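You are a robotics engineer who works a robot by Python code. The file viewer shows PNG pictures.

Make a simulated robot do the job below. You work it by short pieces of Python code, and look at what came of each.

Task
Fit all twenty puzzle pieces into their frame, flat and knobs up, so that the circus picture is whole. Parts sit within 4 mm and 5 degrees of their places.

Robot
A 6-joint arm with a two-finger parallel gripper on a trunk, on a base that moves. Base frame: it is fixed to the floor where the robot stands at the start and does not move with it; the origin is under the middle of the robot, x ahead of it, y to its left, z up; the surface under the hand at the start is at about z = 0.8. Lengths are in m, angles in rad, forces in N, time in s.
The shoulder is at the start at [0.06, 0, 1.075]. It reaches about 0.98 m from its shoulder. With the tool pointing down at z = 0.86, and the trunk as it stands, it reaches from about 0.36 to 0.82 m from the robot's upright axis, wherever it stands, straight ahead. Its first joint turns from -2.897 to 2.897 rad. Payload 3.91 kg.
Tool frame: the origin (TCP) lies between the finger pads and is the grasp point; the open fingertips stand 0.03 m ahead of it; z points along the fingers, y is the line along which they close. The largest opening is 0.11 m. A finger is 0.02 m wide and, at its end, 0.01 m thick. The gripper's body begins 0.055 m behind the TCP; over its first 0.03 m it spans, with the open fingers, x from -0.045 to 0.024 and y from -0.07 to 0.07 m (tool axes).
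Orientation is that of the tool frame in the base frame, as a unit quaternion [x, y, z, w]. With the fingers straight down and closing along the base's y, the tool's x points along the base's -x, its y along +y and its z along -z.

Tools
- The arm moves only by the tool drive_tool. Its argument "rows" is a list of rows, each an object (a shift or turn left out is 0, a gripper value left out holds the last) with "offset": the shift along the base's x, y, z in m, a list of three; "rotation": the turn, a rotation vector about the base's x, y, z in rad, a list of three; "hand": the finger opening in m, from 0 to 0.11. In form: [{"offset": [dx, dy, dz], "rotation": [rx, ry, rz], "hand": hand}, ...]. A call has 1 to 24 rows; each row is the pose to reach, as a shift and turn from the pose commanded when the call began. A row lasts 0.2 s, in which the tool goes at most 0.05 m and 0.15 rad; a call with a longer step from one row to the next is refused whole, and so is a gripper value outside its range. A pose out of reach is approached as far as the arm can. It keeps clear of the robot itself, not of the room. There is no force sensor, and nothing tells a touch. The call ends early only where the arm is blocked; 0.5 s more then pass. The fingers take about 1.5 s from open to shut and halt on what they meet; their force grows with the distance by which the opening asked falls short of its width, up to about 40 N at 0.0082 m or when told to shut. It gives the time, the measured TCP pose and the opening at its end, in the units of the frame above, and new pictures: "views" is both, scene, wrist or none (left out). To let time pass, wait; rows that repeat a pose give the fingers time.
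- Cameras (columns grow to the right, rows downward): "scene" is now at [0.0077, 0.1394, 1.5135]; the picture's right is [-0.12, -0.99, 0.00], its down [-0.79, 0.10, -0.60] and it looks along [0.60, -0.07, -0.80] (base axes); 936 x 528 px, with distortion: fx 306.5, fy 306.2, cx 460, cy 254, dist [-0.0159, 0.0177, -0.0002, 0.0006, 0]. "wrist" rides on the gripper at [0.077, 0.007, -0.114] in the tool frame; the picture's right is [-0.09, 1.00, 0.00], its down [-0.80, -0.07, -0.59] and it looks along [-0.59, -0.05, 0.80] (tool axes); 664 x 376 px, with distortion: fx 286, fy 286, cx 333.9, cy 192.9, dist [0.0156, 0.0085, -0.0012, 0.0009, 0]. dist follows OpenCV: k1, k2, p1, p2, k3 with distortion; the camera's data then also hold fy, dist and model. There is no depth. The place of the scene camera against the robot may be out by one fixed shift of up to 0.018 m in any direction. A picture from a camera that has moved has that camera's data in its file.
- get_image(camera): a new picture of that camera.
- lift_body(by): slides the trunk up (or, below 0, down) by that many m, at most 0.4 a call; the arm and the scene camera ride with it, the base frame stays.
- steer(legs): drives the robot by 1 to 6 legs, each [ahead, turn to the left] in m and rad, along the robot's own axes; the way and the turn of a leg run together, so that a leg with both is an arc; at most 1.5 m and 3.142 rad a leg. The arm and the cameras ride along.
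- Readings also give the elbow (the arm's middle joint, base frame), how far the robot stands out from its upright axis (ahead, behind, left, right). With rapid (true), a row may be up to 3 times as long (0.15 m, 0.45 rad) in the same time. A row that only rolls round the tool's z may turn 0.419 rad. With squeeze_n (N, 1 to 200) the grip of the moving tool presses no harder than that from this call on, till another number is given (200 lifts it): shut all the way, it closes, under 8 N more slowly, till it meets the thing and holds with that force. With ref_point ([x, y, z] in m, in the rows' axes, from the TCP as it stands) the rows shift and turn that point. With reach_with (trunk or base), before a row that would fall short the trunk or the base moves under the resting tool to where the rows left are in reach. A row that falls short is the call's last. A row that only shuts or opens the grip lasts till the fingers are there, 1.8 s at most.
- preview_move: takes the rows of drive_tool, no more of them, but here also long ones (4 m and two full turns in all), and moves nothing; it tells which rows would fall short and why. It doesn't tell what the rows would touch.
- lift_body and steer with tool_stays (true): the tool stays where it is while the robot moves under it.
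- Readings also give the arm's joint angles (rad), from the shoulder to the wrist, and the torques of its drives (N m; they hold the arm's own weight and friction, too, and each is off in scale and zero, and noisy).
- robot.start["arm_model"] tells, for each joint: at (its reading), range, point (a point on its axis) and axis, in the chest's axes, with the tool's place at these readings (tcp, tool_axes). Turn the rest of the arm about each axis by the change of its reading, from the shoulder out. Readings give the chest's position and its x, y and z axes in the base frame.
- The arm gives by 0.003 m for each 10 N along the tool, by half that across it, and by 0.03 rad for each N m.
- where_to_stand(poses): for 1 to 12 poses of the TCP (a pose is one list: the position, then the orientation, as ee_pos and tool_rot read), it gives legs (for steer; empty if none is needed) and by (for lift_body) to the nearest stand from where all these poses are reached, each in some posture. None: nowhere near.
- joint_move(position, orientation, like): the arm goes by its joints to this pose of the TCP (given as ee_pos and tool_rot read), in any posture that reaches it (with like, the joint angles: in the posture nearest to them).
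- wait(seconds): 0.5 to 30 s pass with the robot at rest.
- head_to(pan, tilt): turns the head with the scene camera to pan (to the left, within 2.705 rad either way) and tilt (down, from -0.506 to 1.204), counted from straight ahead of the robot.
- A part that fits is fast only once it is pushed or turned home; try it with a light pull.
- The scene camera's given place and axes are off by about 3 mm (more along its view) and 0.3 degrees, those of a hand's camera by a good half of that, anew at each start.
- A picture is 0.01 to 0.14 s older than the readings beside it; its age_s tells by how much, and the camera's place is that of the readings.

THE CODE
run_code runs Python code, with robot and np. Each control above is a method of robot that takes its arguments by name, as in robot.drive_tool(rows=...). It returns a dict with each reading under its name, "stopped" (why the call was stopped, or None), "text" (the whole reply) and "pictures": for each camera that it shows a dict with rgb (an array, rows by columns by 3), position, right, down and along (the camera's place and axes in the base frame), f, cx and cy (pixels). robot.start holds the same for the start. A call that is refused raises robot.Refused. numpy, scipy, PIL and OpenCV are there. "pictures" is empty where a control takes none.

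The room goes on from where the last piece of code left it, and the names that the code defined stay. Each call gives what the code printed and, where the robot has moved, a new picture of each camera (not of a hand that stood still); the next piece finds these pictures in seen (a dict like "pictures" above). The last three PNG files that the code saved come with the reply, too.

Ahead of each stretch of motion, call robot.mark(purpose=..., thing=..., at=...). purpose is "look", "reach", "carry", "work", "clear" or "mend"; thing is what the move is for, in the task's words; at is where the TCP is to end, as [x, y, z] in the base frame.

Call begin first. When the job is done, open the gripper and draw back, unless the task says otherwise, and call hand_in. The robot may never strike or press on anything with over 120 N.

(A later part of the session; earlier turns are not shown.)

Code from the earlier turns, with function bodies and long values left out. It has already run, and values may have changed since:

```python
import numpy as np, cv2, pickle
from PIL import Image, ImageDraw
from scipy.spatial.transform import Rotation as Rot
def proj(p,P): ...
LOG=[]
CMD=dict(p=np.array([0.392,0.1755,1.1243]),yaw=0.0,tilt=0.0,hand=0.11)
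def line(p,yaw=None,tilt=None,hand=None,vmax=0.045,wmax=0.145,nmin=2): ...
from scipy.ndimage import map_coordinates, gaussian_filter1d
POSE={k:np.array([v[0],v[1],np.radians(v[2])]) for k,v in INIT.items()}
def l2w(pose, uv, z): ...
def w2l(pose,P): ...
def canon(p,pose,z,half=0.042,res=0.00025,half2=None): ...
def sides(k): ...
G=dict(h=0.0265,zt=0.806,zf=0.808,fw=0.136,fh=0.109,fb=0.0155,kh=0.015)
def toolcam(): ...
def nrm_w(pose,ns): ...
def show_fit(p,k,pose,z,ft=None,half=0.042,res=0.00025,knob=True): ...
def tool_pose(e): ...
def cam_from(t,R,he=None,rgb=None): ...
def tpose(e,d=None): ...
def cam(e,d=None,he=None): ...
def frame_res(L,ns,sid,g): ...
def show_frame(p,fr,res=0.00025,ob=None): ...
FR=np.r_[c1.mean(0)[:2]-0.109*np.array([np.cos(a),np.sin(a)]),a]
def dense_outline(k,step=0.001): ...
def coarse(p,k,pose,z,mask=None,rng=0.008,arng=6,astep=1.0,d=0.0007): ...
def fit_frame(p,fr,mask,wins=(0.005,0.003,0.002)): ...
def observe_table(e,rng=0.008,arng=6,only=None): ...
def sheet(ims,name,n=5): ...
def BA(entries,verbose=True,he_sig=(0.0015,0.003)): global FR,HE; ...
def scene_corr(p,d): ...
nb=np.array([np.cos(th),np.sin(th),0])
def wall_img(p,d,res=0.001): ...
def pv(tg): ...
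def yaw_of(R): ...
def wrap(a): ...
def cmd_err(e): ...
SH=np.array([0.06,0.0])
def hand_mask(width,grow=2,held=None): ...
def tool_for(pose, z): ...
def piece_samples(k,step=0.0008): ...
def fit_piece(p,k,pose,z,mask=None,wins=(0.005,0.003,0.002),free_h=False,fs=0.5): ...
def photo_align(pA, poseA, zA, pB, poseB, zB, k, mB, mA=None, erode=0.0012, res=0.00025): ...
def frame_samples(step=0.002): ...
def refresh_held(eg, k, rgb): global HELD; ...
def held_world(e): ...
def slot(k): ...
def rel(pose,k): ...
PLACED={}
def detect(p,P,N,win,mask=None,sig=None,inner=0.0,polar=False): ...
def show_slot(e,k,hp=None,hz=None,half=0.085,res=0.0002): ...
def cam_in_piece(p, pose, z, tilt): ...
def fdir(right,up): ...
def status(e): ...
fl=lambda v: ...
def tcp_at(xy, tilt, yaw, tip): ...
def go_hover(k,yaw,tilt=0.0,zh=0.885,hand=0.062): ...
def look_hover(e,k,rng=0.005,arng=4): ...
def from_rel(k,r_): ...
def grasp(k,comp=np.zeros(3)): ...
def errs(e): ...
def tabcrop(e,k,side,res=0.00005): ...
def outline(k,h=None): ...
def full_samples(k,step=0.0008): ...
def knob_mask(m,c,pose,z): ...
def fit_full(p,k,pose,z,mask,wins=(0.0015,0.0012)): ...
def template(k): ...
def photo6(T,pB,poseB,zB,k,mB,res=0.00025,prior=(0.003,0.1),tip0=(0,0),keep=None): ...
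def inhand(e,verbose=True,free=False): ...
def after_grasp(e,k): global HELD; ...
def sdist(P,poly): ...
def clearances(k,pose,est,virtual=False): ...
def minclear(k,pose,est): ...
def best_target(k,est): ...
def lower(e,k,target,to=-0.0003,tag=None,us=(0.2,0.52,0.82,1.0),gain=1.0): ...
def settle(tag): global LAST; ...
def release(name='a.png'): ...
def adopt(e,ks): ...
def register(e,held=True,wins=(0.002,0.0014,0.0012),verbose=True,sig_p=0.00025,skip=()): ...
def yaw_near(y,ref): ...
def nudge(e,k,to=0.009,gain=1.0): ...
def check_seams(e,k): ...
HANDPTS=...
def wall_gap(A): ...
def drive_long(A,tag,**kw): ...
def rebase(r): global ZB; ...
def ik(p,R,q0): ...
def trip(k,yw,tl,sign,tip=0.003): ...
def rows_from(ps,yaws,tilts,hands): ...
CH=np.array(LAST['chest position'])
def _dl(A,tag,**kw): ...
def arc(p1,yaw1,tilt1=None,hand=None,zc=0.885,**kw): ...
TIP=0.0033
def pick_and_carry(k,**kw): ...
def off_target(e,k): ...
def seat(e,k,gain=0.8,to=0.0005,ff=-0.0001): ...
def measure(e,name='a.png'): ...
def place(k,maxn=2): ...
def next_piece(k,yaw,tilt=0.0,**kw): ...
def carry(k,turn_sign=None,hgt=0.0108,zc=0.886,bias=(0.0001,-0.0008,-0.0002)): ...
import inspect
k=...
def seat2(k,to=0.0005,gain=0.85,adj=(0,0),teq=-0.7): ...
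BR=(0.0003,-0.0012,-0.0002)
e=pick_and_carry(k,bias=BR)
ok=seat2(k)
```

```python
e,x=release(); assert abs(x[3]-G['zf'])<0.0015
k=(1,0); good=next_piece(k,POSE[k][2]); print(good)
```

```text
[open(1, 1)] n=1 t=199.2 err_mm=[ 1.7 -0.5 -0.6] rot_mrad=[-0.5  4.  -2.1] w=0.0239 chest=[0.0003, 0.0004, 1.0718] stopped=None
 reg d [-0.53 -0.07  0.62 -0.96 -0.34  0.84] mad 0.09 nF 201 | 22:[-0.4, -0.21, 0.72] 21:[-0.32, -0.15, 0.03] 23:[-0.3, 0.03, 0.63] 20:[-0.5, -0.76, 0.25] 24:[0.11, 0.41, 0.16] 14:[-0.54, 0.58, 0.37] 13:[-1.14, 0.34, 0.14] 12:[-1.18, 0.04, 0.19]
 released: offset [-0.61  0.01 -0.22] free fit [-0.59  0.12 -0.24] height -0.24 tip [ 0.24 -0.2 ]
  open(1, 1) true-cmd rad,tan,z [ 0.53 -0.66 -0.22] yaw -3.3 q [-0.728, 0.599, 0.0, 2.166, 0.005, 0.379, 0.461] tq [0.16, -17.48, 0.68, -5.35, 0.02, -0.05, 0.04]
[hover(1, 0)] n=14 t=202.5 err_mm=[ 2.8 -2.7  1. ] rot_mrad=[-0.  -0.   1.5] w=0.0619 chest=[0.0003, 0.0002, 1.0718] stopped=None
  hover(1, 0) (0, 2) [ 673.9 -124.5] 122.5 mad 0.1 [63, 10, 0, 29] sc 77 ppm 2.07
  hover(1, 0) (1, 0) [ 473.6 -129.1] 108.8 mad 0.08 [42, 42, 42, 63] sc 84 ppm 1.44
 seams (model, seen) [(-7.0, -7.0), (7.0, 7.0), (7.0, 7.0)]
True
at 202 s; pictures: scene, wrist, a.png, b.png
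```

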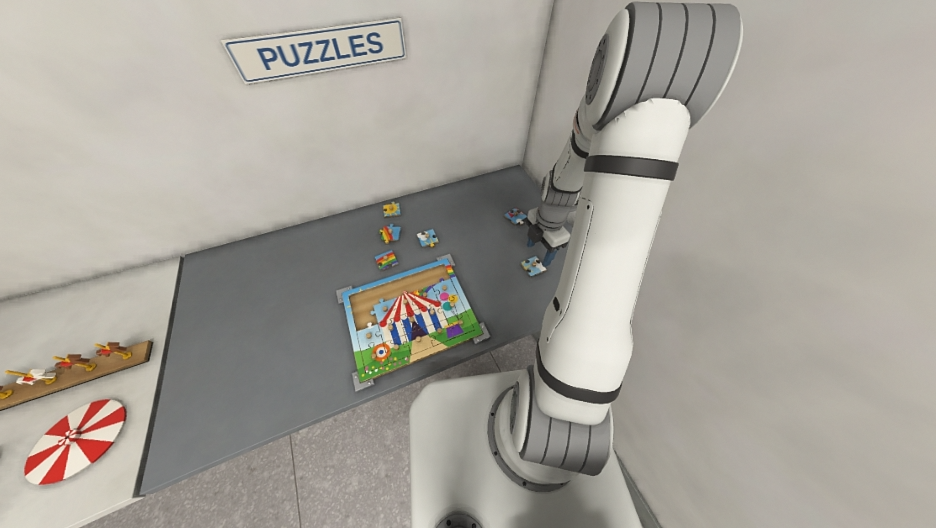

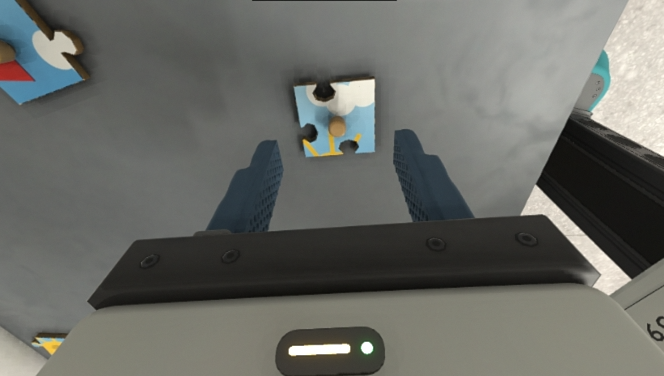

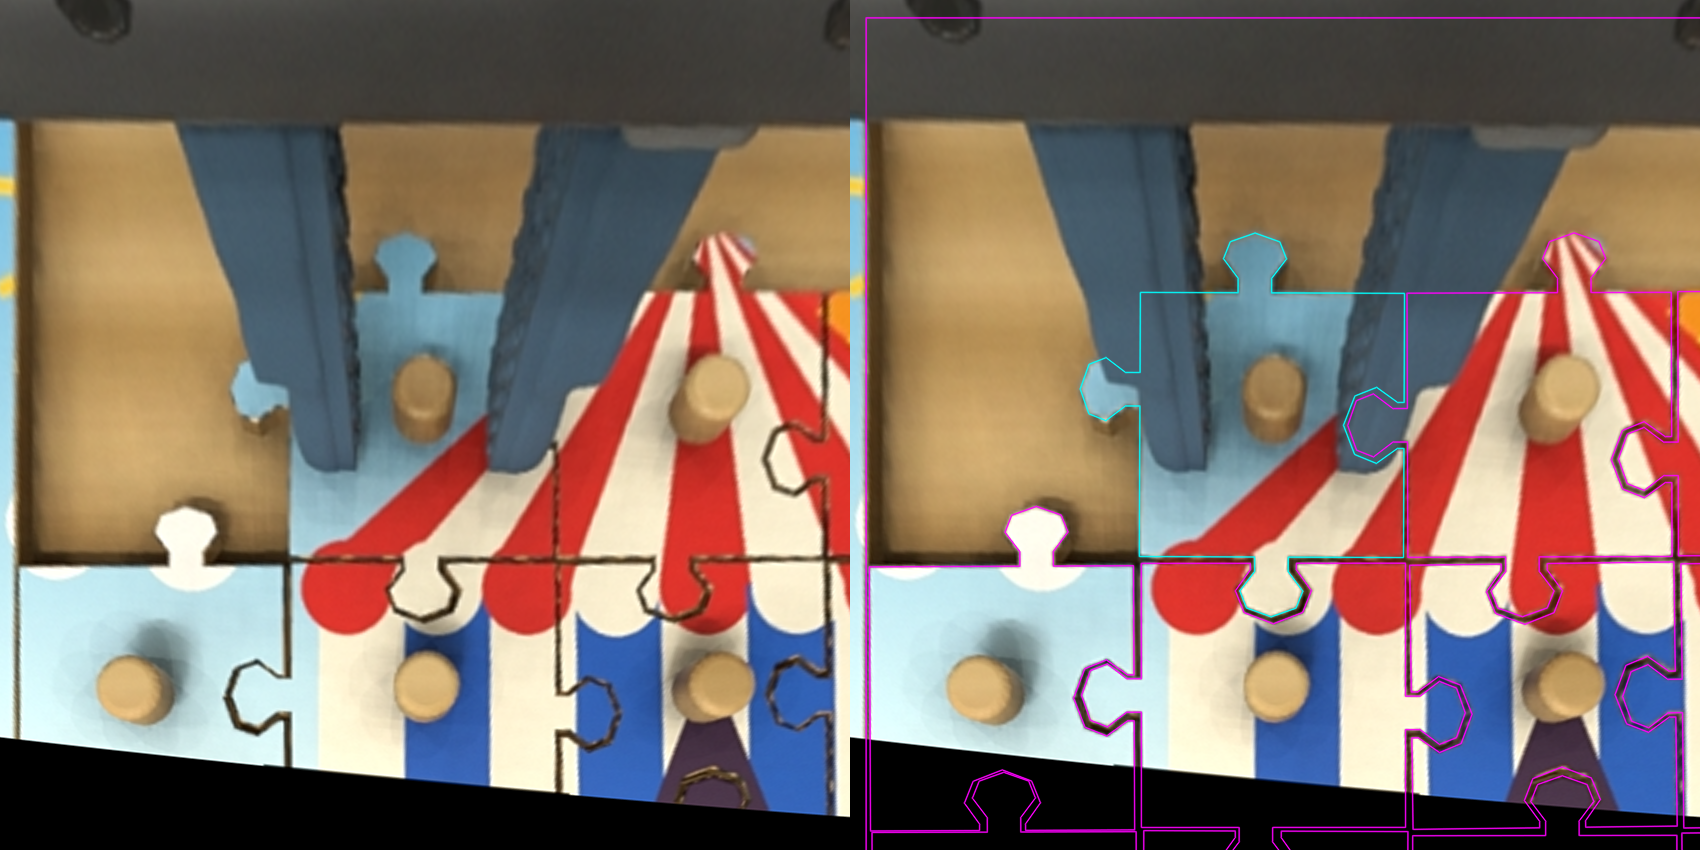

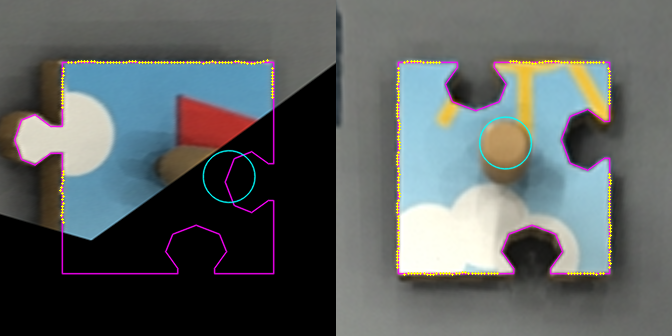

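```python
e=pick_and_carry(k,bias=BR); print(off_target(e,k))
```

```text
[grasp(1, 0)] n=6 t=205.2 err_mm=[ 1.1 -0.4 -0.4] rot_mrad=[-1.6  1.2  4.3] w=0.0109 chest=[0.0004, 0.0004, 1.0718] stopped=None
 in tool (free) [-0.72 -0.21 33.35] dyaw -0.21 tip [ 1.04 -0.22] sd [0.08 0.17 0.35] [0.28 0.51 1.01]
 in tool [-0.69 -0.24 33.3 ] dyaw -0.01 tip [ 0.05 -0.06] sd [0.07 0.13 0.28] [0.19 0.2  0.22]
 grasp: width 0.0109 moved [ 0.63 -0.03] -0.23 z-zt 0.11
  grasp(1, 0) true-cmd rad,tan,z [ 0.8  -0.54 -0.39] yaw 3.1 q [0.302, 0.616, 0.0, 2.149, 0.0, 0.377, -2.203] tq [-0.07, -17.89, 0.42, -5.18, -0.04, -0.02, 0.04]
[over(1, 0)] n=18 t=209.3 err_mm=[ 2.4  0.9 -1.2] rot_mrad=[-2.3  1.7  0.9] w=0.0109 chest=[0.0003, 0.0005, 1.0718] stopped=None
[rest(1, 0)] t=209.8 err_mm=[ 2.3  0.8 -1.3] rot_mrad=[-2.3  1.7  0.9]
 in tool (free) [-1.32 -0.26 34.39] dyaw 0.08 tip [ 0.26 -0.7 ] sd [0.08 0.17 0.34] [0.21 0.46 0.91]
 reg d [-0.92 -0.87  0.94 -0.49  0.98  0.91] mad 0.11 nF 154 | 22:[-0.48, -0.21, 0.62] 21:[-0.33, -0.15, -0.06] 23:[-0.13, 0.02, 0.78] 20:[-0.54, -0.72, 0.25] 14:[-0.55, 0.41, 0.23] 13:[-1.18, 0.35, 0.13] 12:[-1.06, 0.06, 0.11] 11:[-0.76, 0.03, -0.24]
 offset [-0.41 -0.13  0.02] height 10.1 cmd err(right,up,z) [ 0.8   0.66 -0.59] yaw mrad 1.2 q [-0.834, 0.611, 0.0, 2.08, 0.0, 0.452, 0.56] tq [0.02, -18.88, 0.15, -5.54, 0.01, 0.07, 0.0]
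 clearance {'left': 0.85, '(1, 1)': 0.78, '(2, 0)': 0.61}
(np.float64(0.06015218050297588), np.float64(0.06126127274441284), 0.61, 0.65)
at 210 s; pictures: scene, wrist, a.png
```

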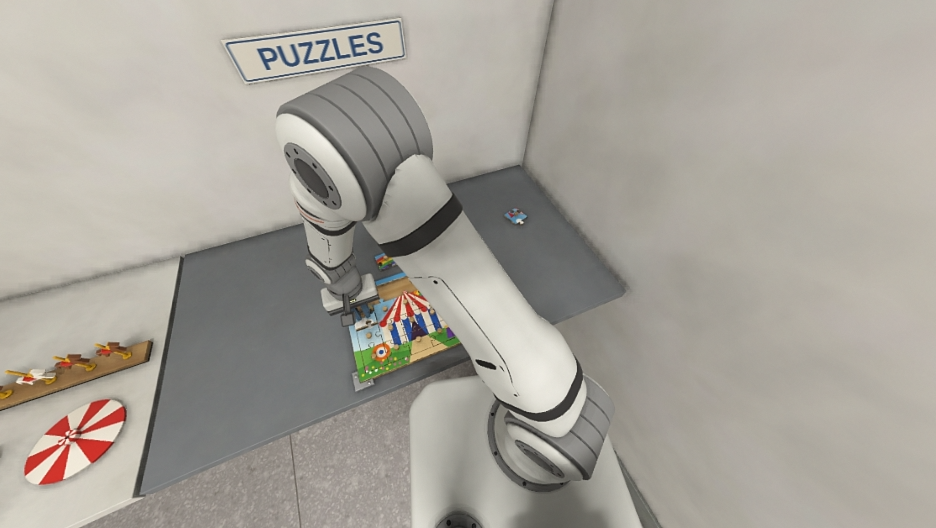

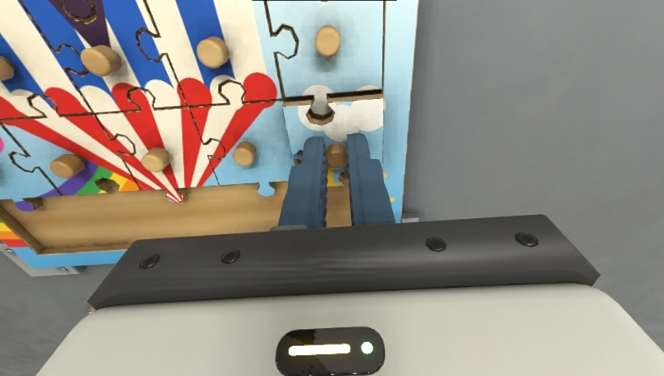

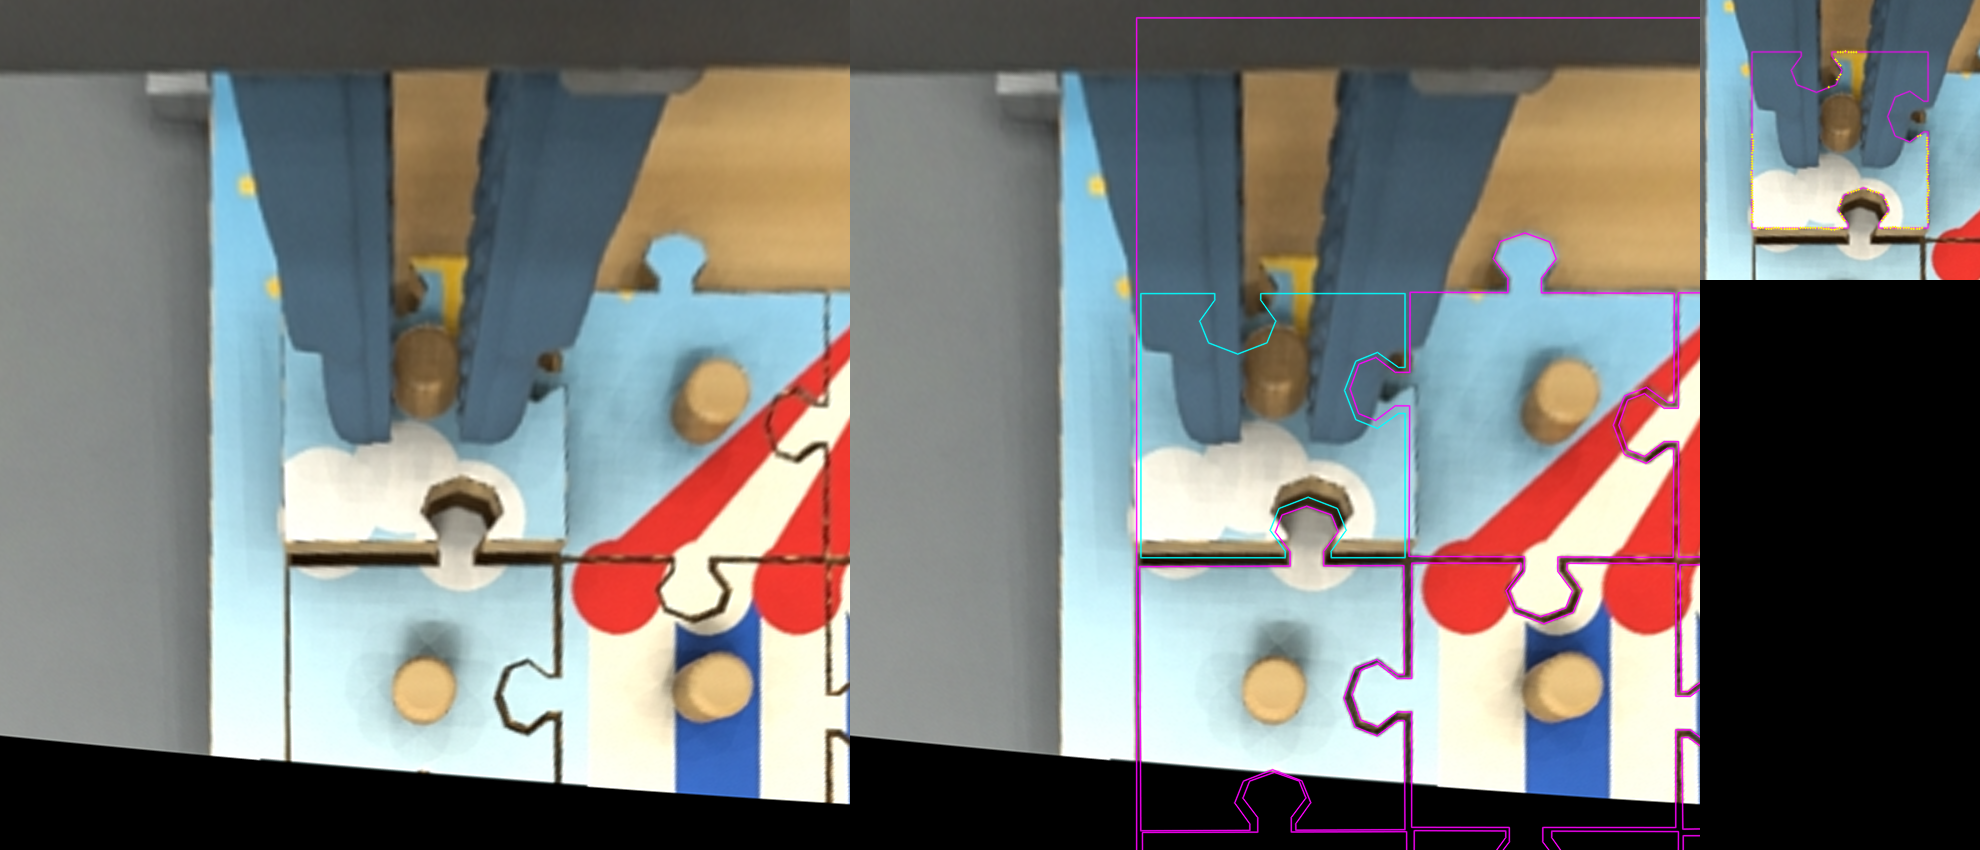

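```python
ok=seat2(k); print(ok)
print(CH if 'CH' in globals() else None, HANDPTS.shape)
print(np.round(HANDPTS,3).tolist())
for yw in (-5,5,10,15,20):
    for tl in (0,-3,-5,-8):
        print(yw,tl,trip((0,0),yw,tl,+1))
```

```text
target [-0.44 -0.08 -0.1 ] {'left': 0.78, '(1, 1)': 0.8, '(2, 0)': 0.65}
 expected drift rad,tan 0.18 0.36
 correction rad,tan,z [-0.1  -0.31 -9.6 ] deg -0.1
[down(1, 0)] n=5 t=211.1 err_mm=[-0.3  0.4 -1.2] rot_mrad=[-2.3  1.7  2.7] w=0.0109 chest=[0.0003, 0.0004, 1.0718] stopped=None
 in tool (free) [-0.74 -0.21 33.62] dyaw -0.68 tip [0.46 0.82] sd [0.07 0.17 0.34] [0.2  0.42 0.85]
 reg d [ 0.14 -0.27  0.66  0.12  0.41 -0.81] mad 0.11 nF 147 | 22:[-0.39, -0.15, 0.66] 21:[-0.25, -0.37, 0.23] 23:[0.01, 0.1, 1.04] 20:[-0.33, -0.88, -0.13] 14:[-0.45, 0.29, 0.12] 13:[-1.08, 0.41, 0.16] 12:[-0.93, 0.12, 0.22] 11:[-0.68, -0.54, 0.5]
 offset [-0.31 -0.98 -0.01] height 0.6 cmd err(right,up,z) [ 0.58 -0.24 -0.49] yaw mrad 2.5 q [-0.836, 0.634, 0.0, 2.082, 0.0, 0.429, 0.56] tq [0.16, -19.14, 0.25, -5.63, -0.06, 0.05, 0.05]
  down(1, 0) true-cmd rad,tan,z [-0.52 -0.36 -0.49] yaw 2.5 q [-0.836, 0.634, 0.0, 2.082, 0.0, 0.429, 0.56] tq [0.16, -19.14, 0.25, -5.63, -0.06, 0.05, 0.05]
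 seated height 0.6 tip 0.94
True
[0.0004 0.0004 1.0718] (16, 3)
[[-0.045, -0.072, -0.055], [-0.045, -0.072, -0.13], [-0.045, 0.072, -0.055], [-0.045, 0.072, -0.13], [0.03, -0.072, -0.055], [0.03, -0.072, -0.13], [0.03, 0.072, -0.055], [0.03, 0.072, -0.13], [0.06, -0.015, -0.09], [0.06, -0.015, -0.14], [0.06, 0.03, -0.09], [0.06, 0.03, -0.14], [0.103, -0.015, -0.09], [0.103, -0.015, -0.14], [0.103, 0.03, -0.09], [0.103, 0.03, -0.14]]
-5 0 (-12, [[0.0, 0.59, -2.44], [0.0, 0.51, -2.44]], np.float64(2.444), np.float64(0.51))
-5 -3 (-8, [[0.06, 0.64, -2.5], [0.06, 0.57, -2.51]], np.float64(2.511), np.float64(0.57))
-5 -5 (-5, [[0.09, 0.68, -2.54], [0.09, 0.61, -2.55]], np.float64(2.548), np.float64(0.61))
-5 -8 (-1, [[0.13, 0.74, -2.58], [0.14, 0.68, -2.59]], np.float64(2.595), np.float64(0.68))
5 0 (-2, [[0.0, 0.59, -2.62], [0.0, 0.51, -2.62]], np.float64(2.619), np.float64(0.51))
5 -3 (2, [[0.04, 0.65, -2.66], [0.05, 0.58, -2.67]], np.float64(2.67), np.float64(0.58))
5 -5 (5, [[0.07, 0.69, -2.69], [0.07, 0.63, -2.7]], np.float64(2.698), np.float64(0.63))
5 -8 (10, [[0.1, 0.76, -2.72], [0.1, 0.69, -2.73]], np.float64(2.733), np.float64(0.69))
10 0 (0, [[0.0, 0.59, -2.71], [0.0, 0.51, -2.71]], np.float64(2.706), np.float64(0.51))
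10 -3 (8, [[0.04, 0.65, -2.74], [0.04, 0.58, -2.75]], np.float64(2.749), np.float64(0.58))
10 -5 (11, [[0.06, 0.7, -2.77], [0.06, 0.63, -2.77]], np.float64(2.773), np.float64(0.63))
10 -8 (16, [[0.08, 0.77, -2.79], [0.09, 0.7, -2.8]], np.float64(2.801), np.float64(0.7))
15 0 (0, [[0.0, 0.59, -2.79], [0.0, 0.51, -2.79]], np.float64(2.794), np.float64(0.51))
15 -3 (12, [[0.03, 0.66, -2.82], [0.03, 0.59, -2.83]], np.float64(2.828), np.float64(0.59))
15 -5 (17, [[0.04, 0.7, -2.84], [0.05, 0.63, -2.85]], np.float64(2.847), np.float64(0.63))
15 -8 (22, [[0.06, 0.77, -2.86], [0.07, 0.71, -2.87]], np.float64(2.87), np.float64(0.71))
20 0 (0, [[0.0, 0.59, -2.88], [0.0, 0.51, -2.88]], np.float64(2.881), np.float64(0.51))
20 -3 (9, [[0.02, 0.66, -2.9], [0.02, 0.59, -2.91]], np.float64(2.907), np.float64(0.59))
20 -5 (12, [[0.03, 0.71, -2.92], [0.04, 0.64, -2.92]], np.float64(2.921), np.float64(0.64))
20 -8 (16, [[0.05, 0.78, -2.93], [0.05, 0.71, -2.94]], np.float64(2.938), np.float64(0.71))
at 211 s; pictures: scene, wrist, a.png
```

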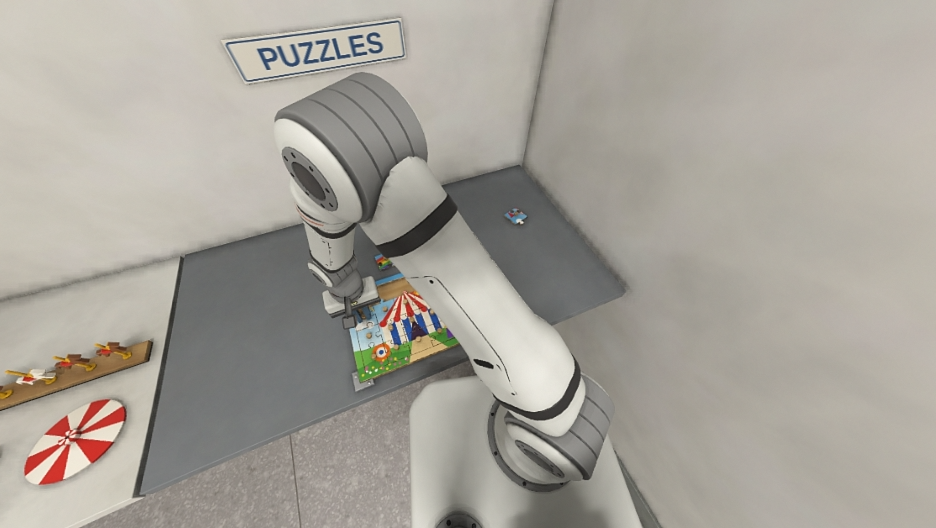

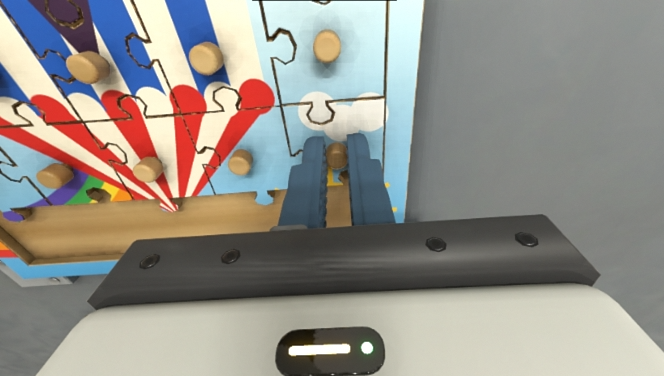

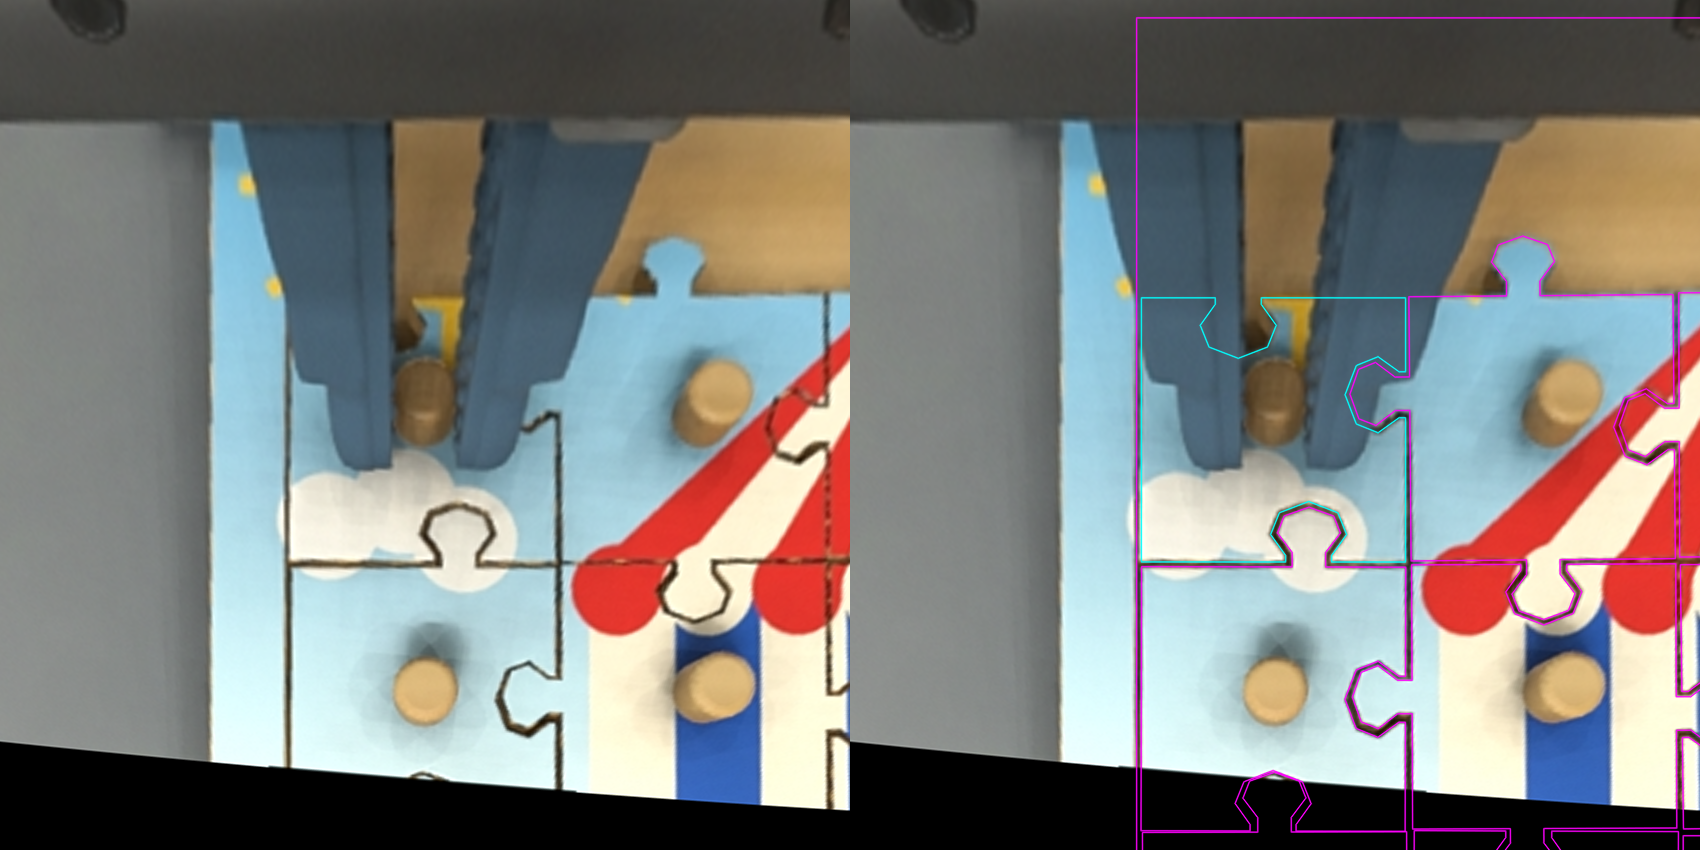

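```python
e,x=release(); assert abs(x[3]-G['zf'])<0.0015
k=(0,0); good=next_piece(k,np.radians(13.5),np.radians(-7)); print(good)
```

```text
[open(1, 0)] n=1 t=211.6 err_mm=[-0.1  0.5 -1.4] rot_mrad=[-2.3  1.7  2.7] w=0.0238 chest=[0.0003, 0.0005, 1.0718] stopped=None
 reg d [ 0.2  -0.18  0.2   0.1   0.57 -0.41] mad 0.11 nF 132 | 22:[-0.33, -0.17, 0.68] 21:[-0.22, -0.43, 0.25] 23:[0.09, 0.11, 1.07] 20:[-0.3, -0.93, -0.17] 14:[-0.43, 0.24, 0.05] 13:[-1.02, 0.39, 0.2] 12:[-0.88, 0.07, 0.22] 11:[-0.63, -0.55, 0.56]
 released: offset [-0.51 -1.05 -0.45] free fit [-0.51 -0.96 -0.5 ] height -0.2 tip [-0.32 -0.19]
  open(1, 0) true-cmd rad,tan,z [-0.2  -0.38 -1.15] yaw 2.9 q [-0.836, 0.634, 0.0, 2.08, 0.0, 0.429, 0.56] tq [0.17, -18.82, 0.41, -5.64, 0.07, 0.03, 0.02]
 wall gaps mm 18 450
[hover(0, 0)] n=13 t=214.7 err_mm=[1.7 0.2 0.8] rot_mrad=[-2.8  0.9  5.2] w=0.0621 chest=[0.0004, 0.0005, 1.0718] stopped=None
  hover(0, 0) (0, 0) [750.4 275.3] 185.9 mad 0.08 [63, 41, 44, 63] sc 83 ppm 1.51
 seams (model, seen) [(-3.5, -3.5), (-7.0, -7.0)]
True
at 215 s; pictures: scene, wrist, a.png, b.png
```

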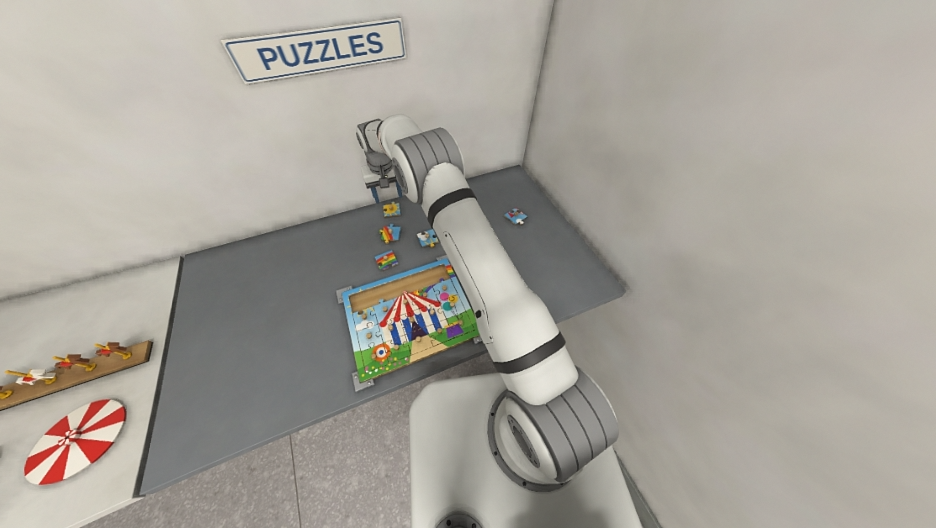

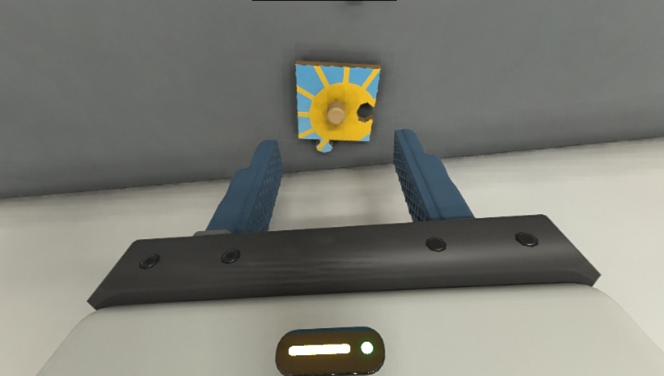

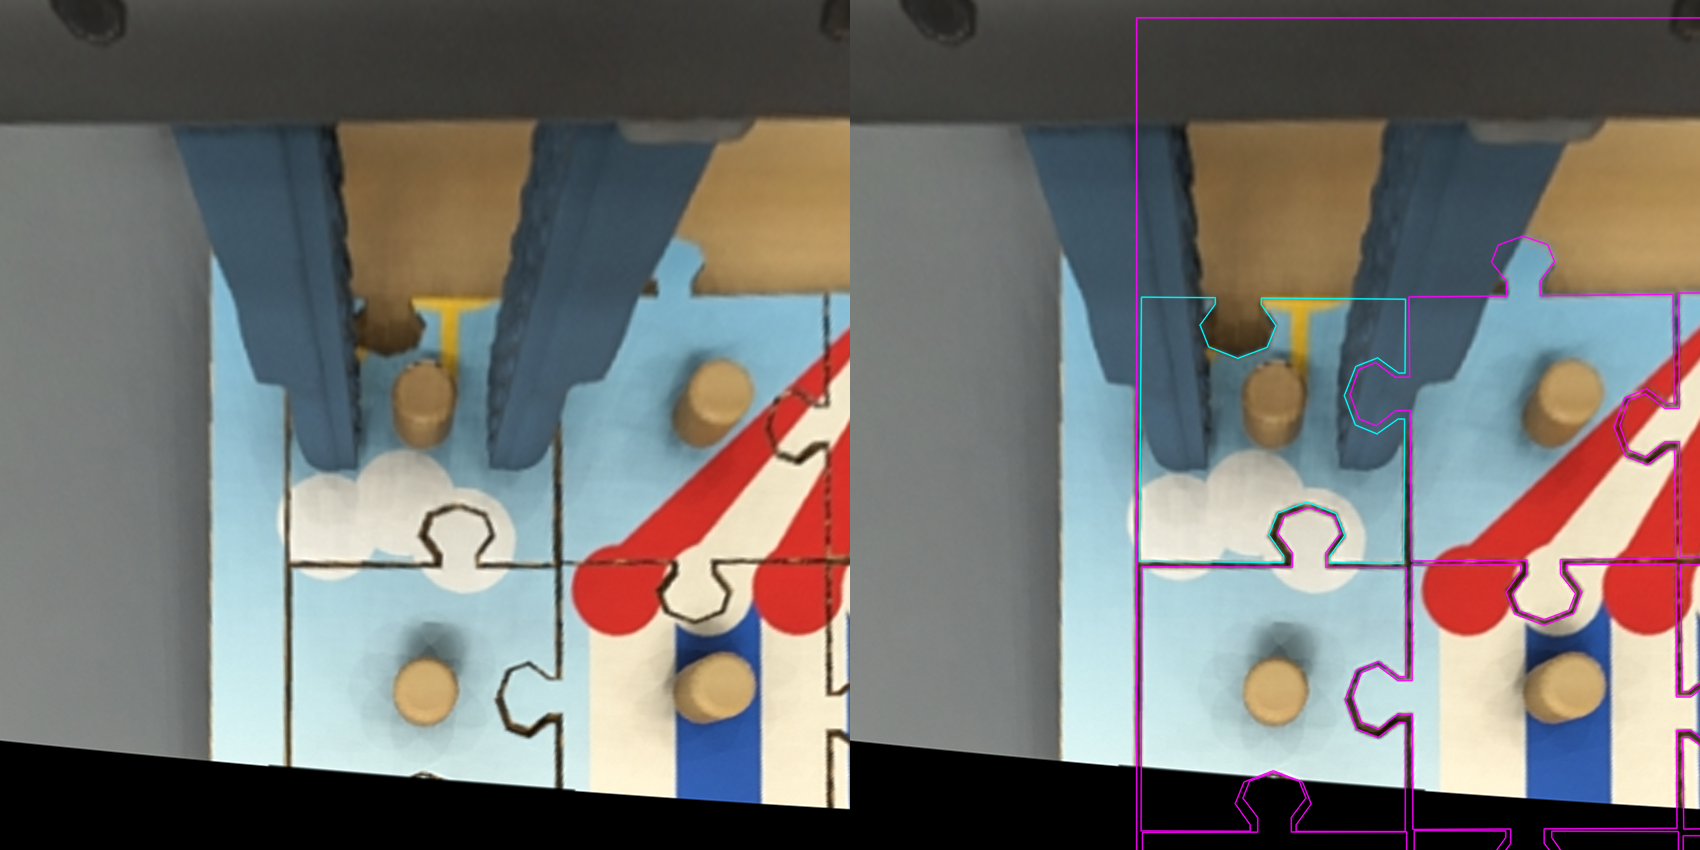

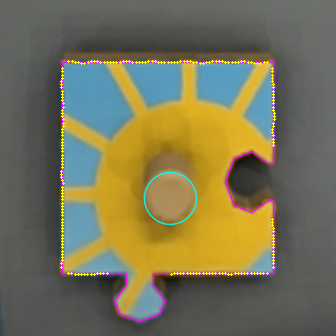

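```python
e=LOG[-1]; c=cam(e); img=e['pic']['rgb'].astype(float).mean(-1)
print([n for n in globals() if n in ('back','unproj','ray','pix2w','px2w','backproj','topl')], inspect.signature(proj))
# scan wall foot line
out=[]
for tt in (-0.25,-0.2,-0.15,0.0,0.05,0.1):
    pass
base=POSE[k][:2]; nb2=np.array(nb[:2]); t2=np.array([-nb2[1],nb2[0]])
for s_ in (-0.2,-0.15,-0.1,0.0,0.1,0.15,0.2):
    ds=np.arange(0.835,0.875,0.0005); P=np.array([np.r_[base+t2*s_+nb2*(d-base@nb2),0.8] for d in ds])
    uv=proj(c,P); v=map_coordinates(img,[uv[:,1],uv[:,0]],order=1); i=np.argmax(np.gradient(v)); out.append(round(ds[i],4))
print(out, base@nb2)
sv=dict(CMD); g=tcp_at(POSE[k][:2],CMD['tilt'],CMD['yaw'],TIP); CMD.update(p=g)
dy=wrap(FR[2]-POSE[k][2])+2*np.pi
p1=np.r_[slot(k)[:2],G['zf']+0.0108]+Rot.from_euler('z',dy).apply(g-np.r_[POSE[k][:2],G['zt']])
A=arc(p1,CMD['yaw']+dy,zc=0.886); CMD.update(sv)
print(len(A[0]),[round(wall_gap(([p],[y],[t]))[0]*1e3) for p,y,t in zip(*A[:3])], np.degrees(dy))
```

```text
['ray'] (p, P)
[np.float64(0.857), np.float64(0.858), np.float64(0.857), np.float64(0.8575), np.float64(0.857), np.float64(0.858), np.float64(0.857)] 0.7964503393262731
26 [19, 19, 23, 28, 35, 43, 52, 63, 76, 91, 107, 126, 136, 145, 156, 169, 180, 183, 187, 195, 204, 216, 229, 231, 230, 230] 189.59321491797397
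at 215 s; pictures: none, as the robot has not moved
```

```python
e=pick_and_carry(k,turn_sign=+1,bias=(0.0001,-0.0009,-0.0002)); print(off_target(e,k))
```

```text
[grasp(0, 0)] n=6 t=217.3 err_mm=[ 1.  -0.5 -1.2] rot_mrad=[5.  3.8 3.8] w=0.0106 chest=[0.0004, 0.0004, 1.0718] stopped=None
 in tool (free) [ 1.03 -0.09 33.92] dyaw 0.05 tip [-0.17 -0.19] sd [0.1  0.05 0.16] [0.12 0.23 0.18]
 in tool [ 1.04 -0.11 33.92] dyaw -0.0 tip [-0.07 -0.09] sd [0.1  0.04 0.15] [0.1  0.16 0.14]
 grasp: width 0.0106 moved [ 0.83 -0.82] 0.38 z-zt -0.13
  grasp(0, 0) true-cmd rad,tan,z [ 0.5  -1.1  -1.12] yaw 4.6 q [-0.382, 1.141, 0.0, 0.97, -0.017, 0.911, 0.152] tq [0.31, -28.29, 0.43, -9.34, 0.03, -0.01, 0.0]
 wall gaps mm 19 449
[over(0, 0)-1] n=2 t=218.0 err_mm=[ 1.7 -0.2  0.5] rot_mrad=[ 1.8  0.8 -0.8] w=0.0106 chest=[0.0006, 0.0004, 1.0717] stopped=None
[over(0, 0)] n=24 t=223.2 err_mm=[0.2 0.1 0. ] rot_mrad=[-2.7  3.9 -1. ] w=0.0106 chest=[0.0003, 0.0005, 1.0718] stopped=None
[rest(0, 0)] t=223.7 err_mm=[0.3 0.3 0.2] rot_mrad=[-0.4  2.3 -1.1]
 in tool (free) [ 0.45 -0.02 35.18] dyaw 0.05 tip [-0.03 -0.27] sd [0.17 0.07 0.25] [0.19 0.42 0.27]
 reg d [-0.78 -0.42  0.07 -0.17 -0.94  0.94] mad 0.14 nF 299 | 24:[-0.03, -0.07, 0.03] 14:[-0.5, 0.18, 0.38] 13:[-1.18, -0.05, 0.26] 12:[-1.0, -0.27, 0.38] 11:[-0.85, -1.06, 0.47]
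 offset [-0.41 -2.03 -0.14] height 10.9 cmd err(right,up,z) [ 0.45 -0.8   0.3 ] yaw mrad -0.4 q [-0.757, 0.717, 0.0, 1.838, 0.068, 0.703, -2.836] tq [-0.17, -21.77, 0.11, -6.44, -0.03, 0.15, 0.08]
 clearance {'top': 3.05, 'left': 0.79, '(1, 0)': -0.05}
(np.float64(1.7058978275771677), np.float64(0.0024593454200738663), -0.05, 0.65)
at 224 s; pictures: scene, wrist, a.png
```

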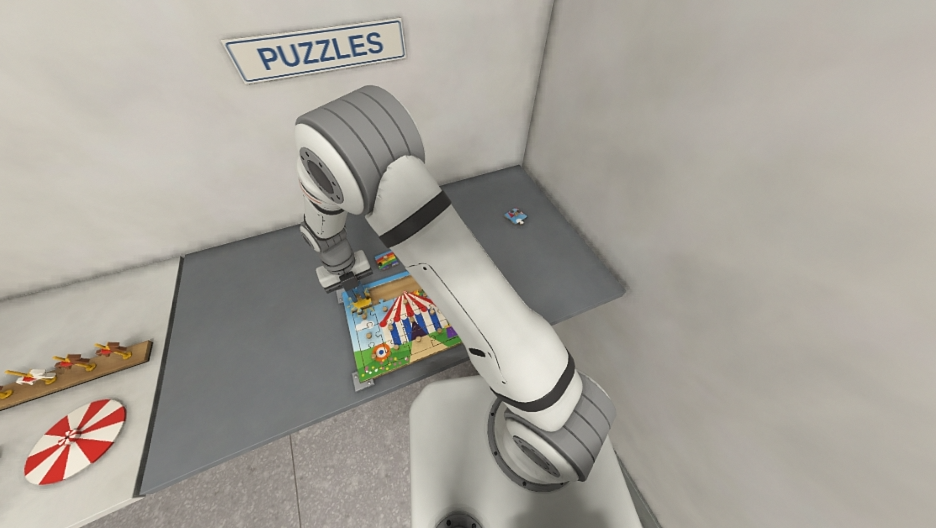

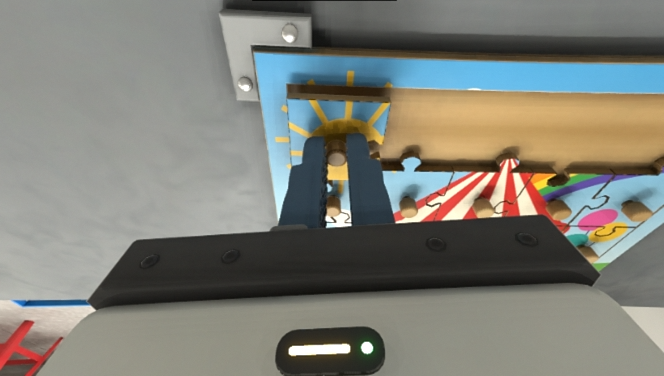

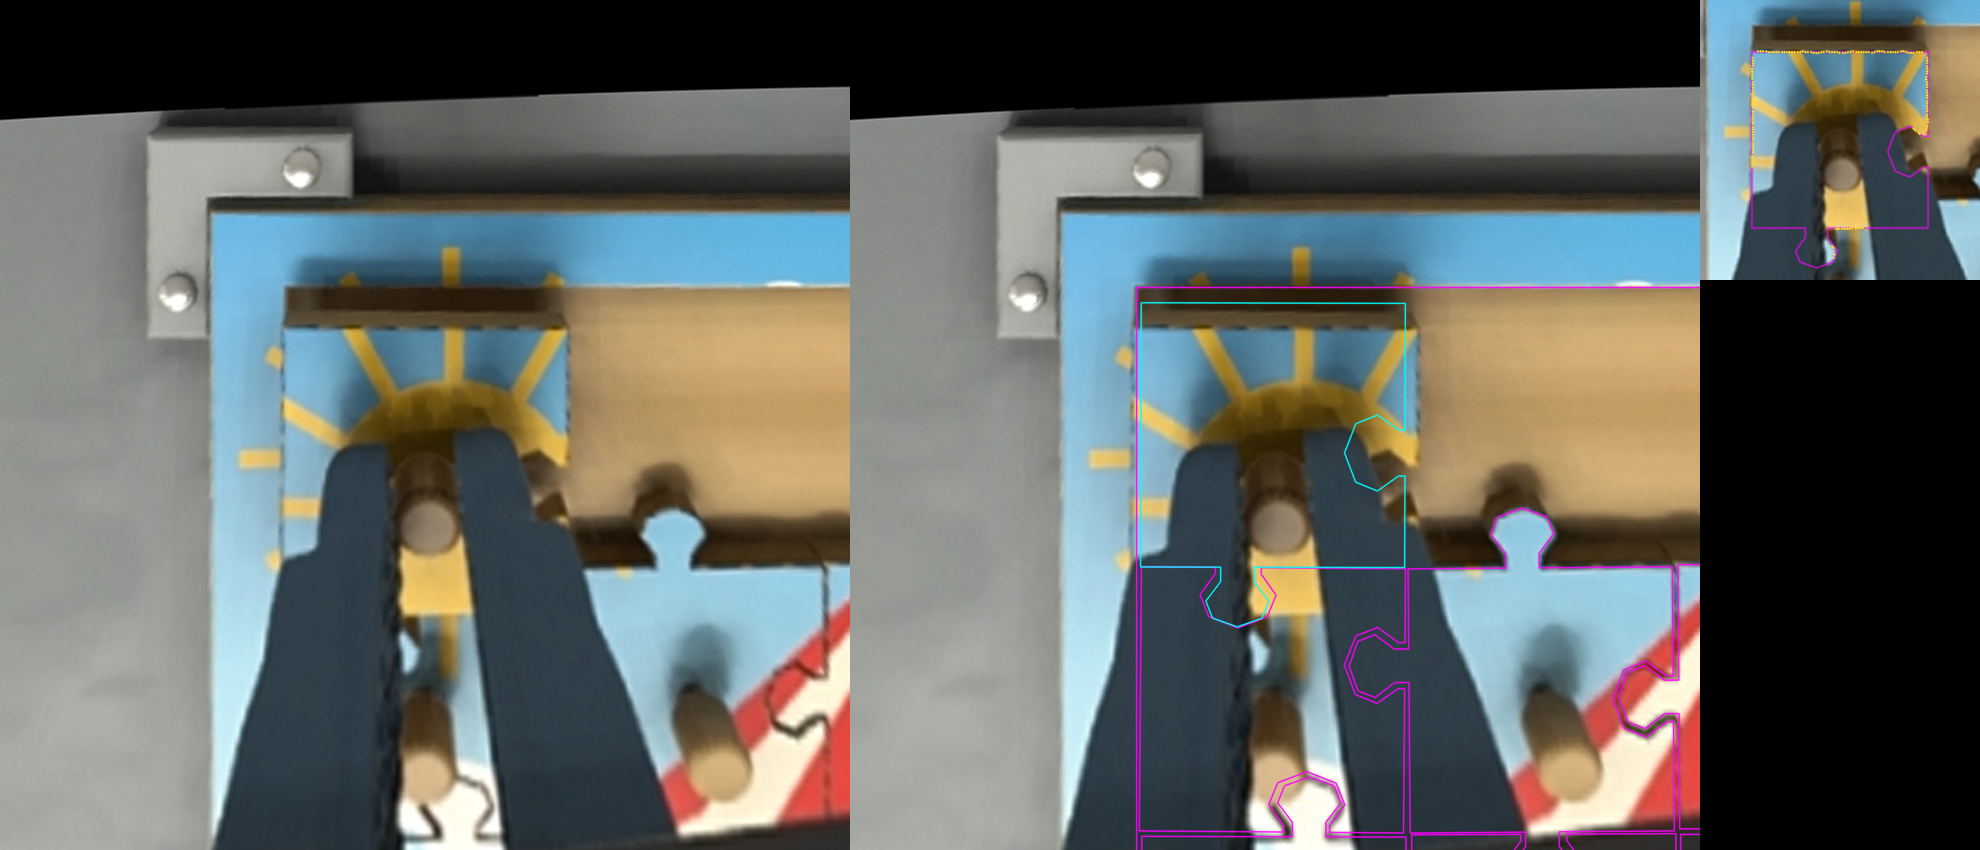

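```python
ok=seat2(k,adj=(0.05,-0.65),teq=-0.85); print(ok)
```

```text
target [-0.1  -0.35 -0.14] {'top': 1.37, 'left': 1.09, '(1, 0)': 0.65}
 expected drift rad,tan 0.6 -0.35
 correction rad,tan,z [  0.11  -0.39 -10.4 ] deg -0.0
[down(0, 0)] n=5 t=225.1 err_mm=[ 0.4 -2.5  0.3] rot_mrad=[-0.5  2.2 -3.4] w=0.0105 chest=[0.0005, 0.0005, 1.0718] stopped=None
 in tool (free) [ 0.86 -0.16 34.49] dyaw -0.52 tip [0.49 0.01] sd [0.16 0.07 0.24] [0.2  0.42 0.27]
 reg d [ 0.42  0.74 -0.12 -0.06 -0.16  0.97] mad 0.14 nF 276 | 24:[-0.13, -0.67, -0.24] 14:[-0.5, -0.08, 0.57] 13:[-1.22, -0.25, 0.23] 12:[-1.01, -0.52, 0.35] 11:[-0.87, -1.16, 0.15]
 offset [ 1.23 -0.9  -0.24] height 0.12 cmd err(right,up,z) [ 1.82  0.06 -0.09] yaw mrad -2.1 q [-0.754, 0.74, 0.0, 1.836, 0.07, 0.684, -2.841] tq [-0.3, -21.56, 0.3, -6.79, 0.06, 0.25, 0.08]
  down(0, 0) true-cmd rad,tan,z [-0.83 -1.62 -0.09] yaw -2.1 q [-0.754, 0.74, 0.0, 1.836, 0.07, 0.684, -2.841] tq [-0.3, -21.56, 0.3, -6.79, 0.06, 0.25, 0.08]
 seated height 0.05 tip 0.5
True
at 225 s; pictures: scene, wrist, a.png
```

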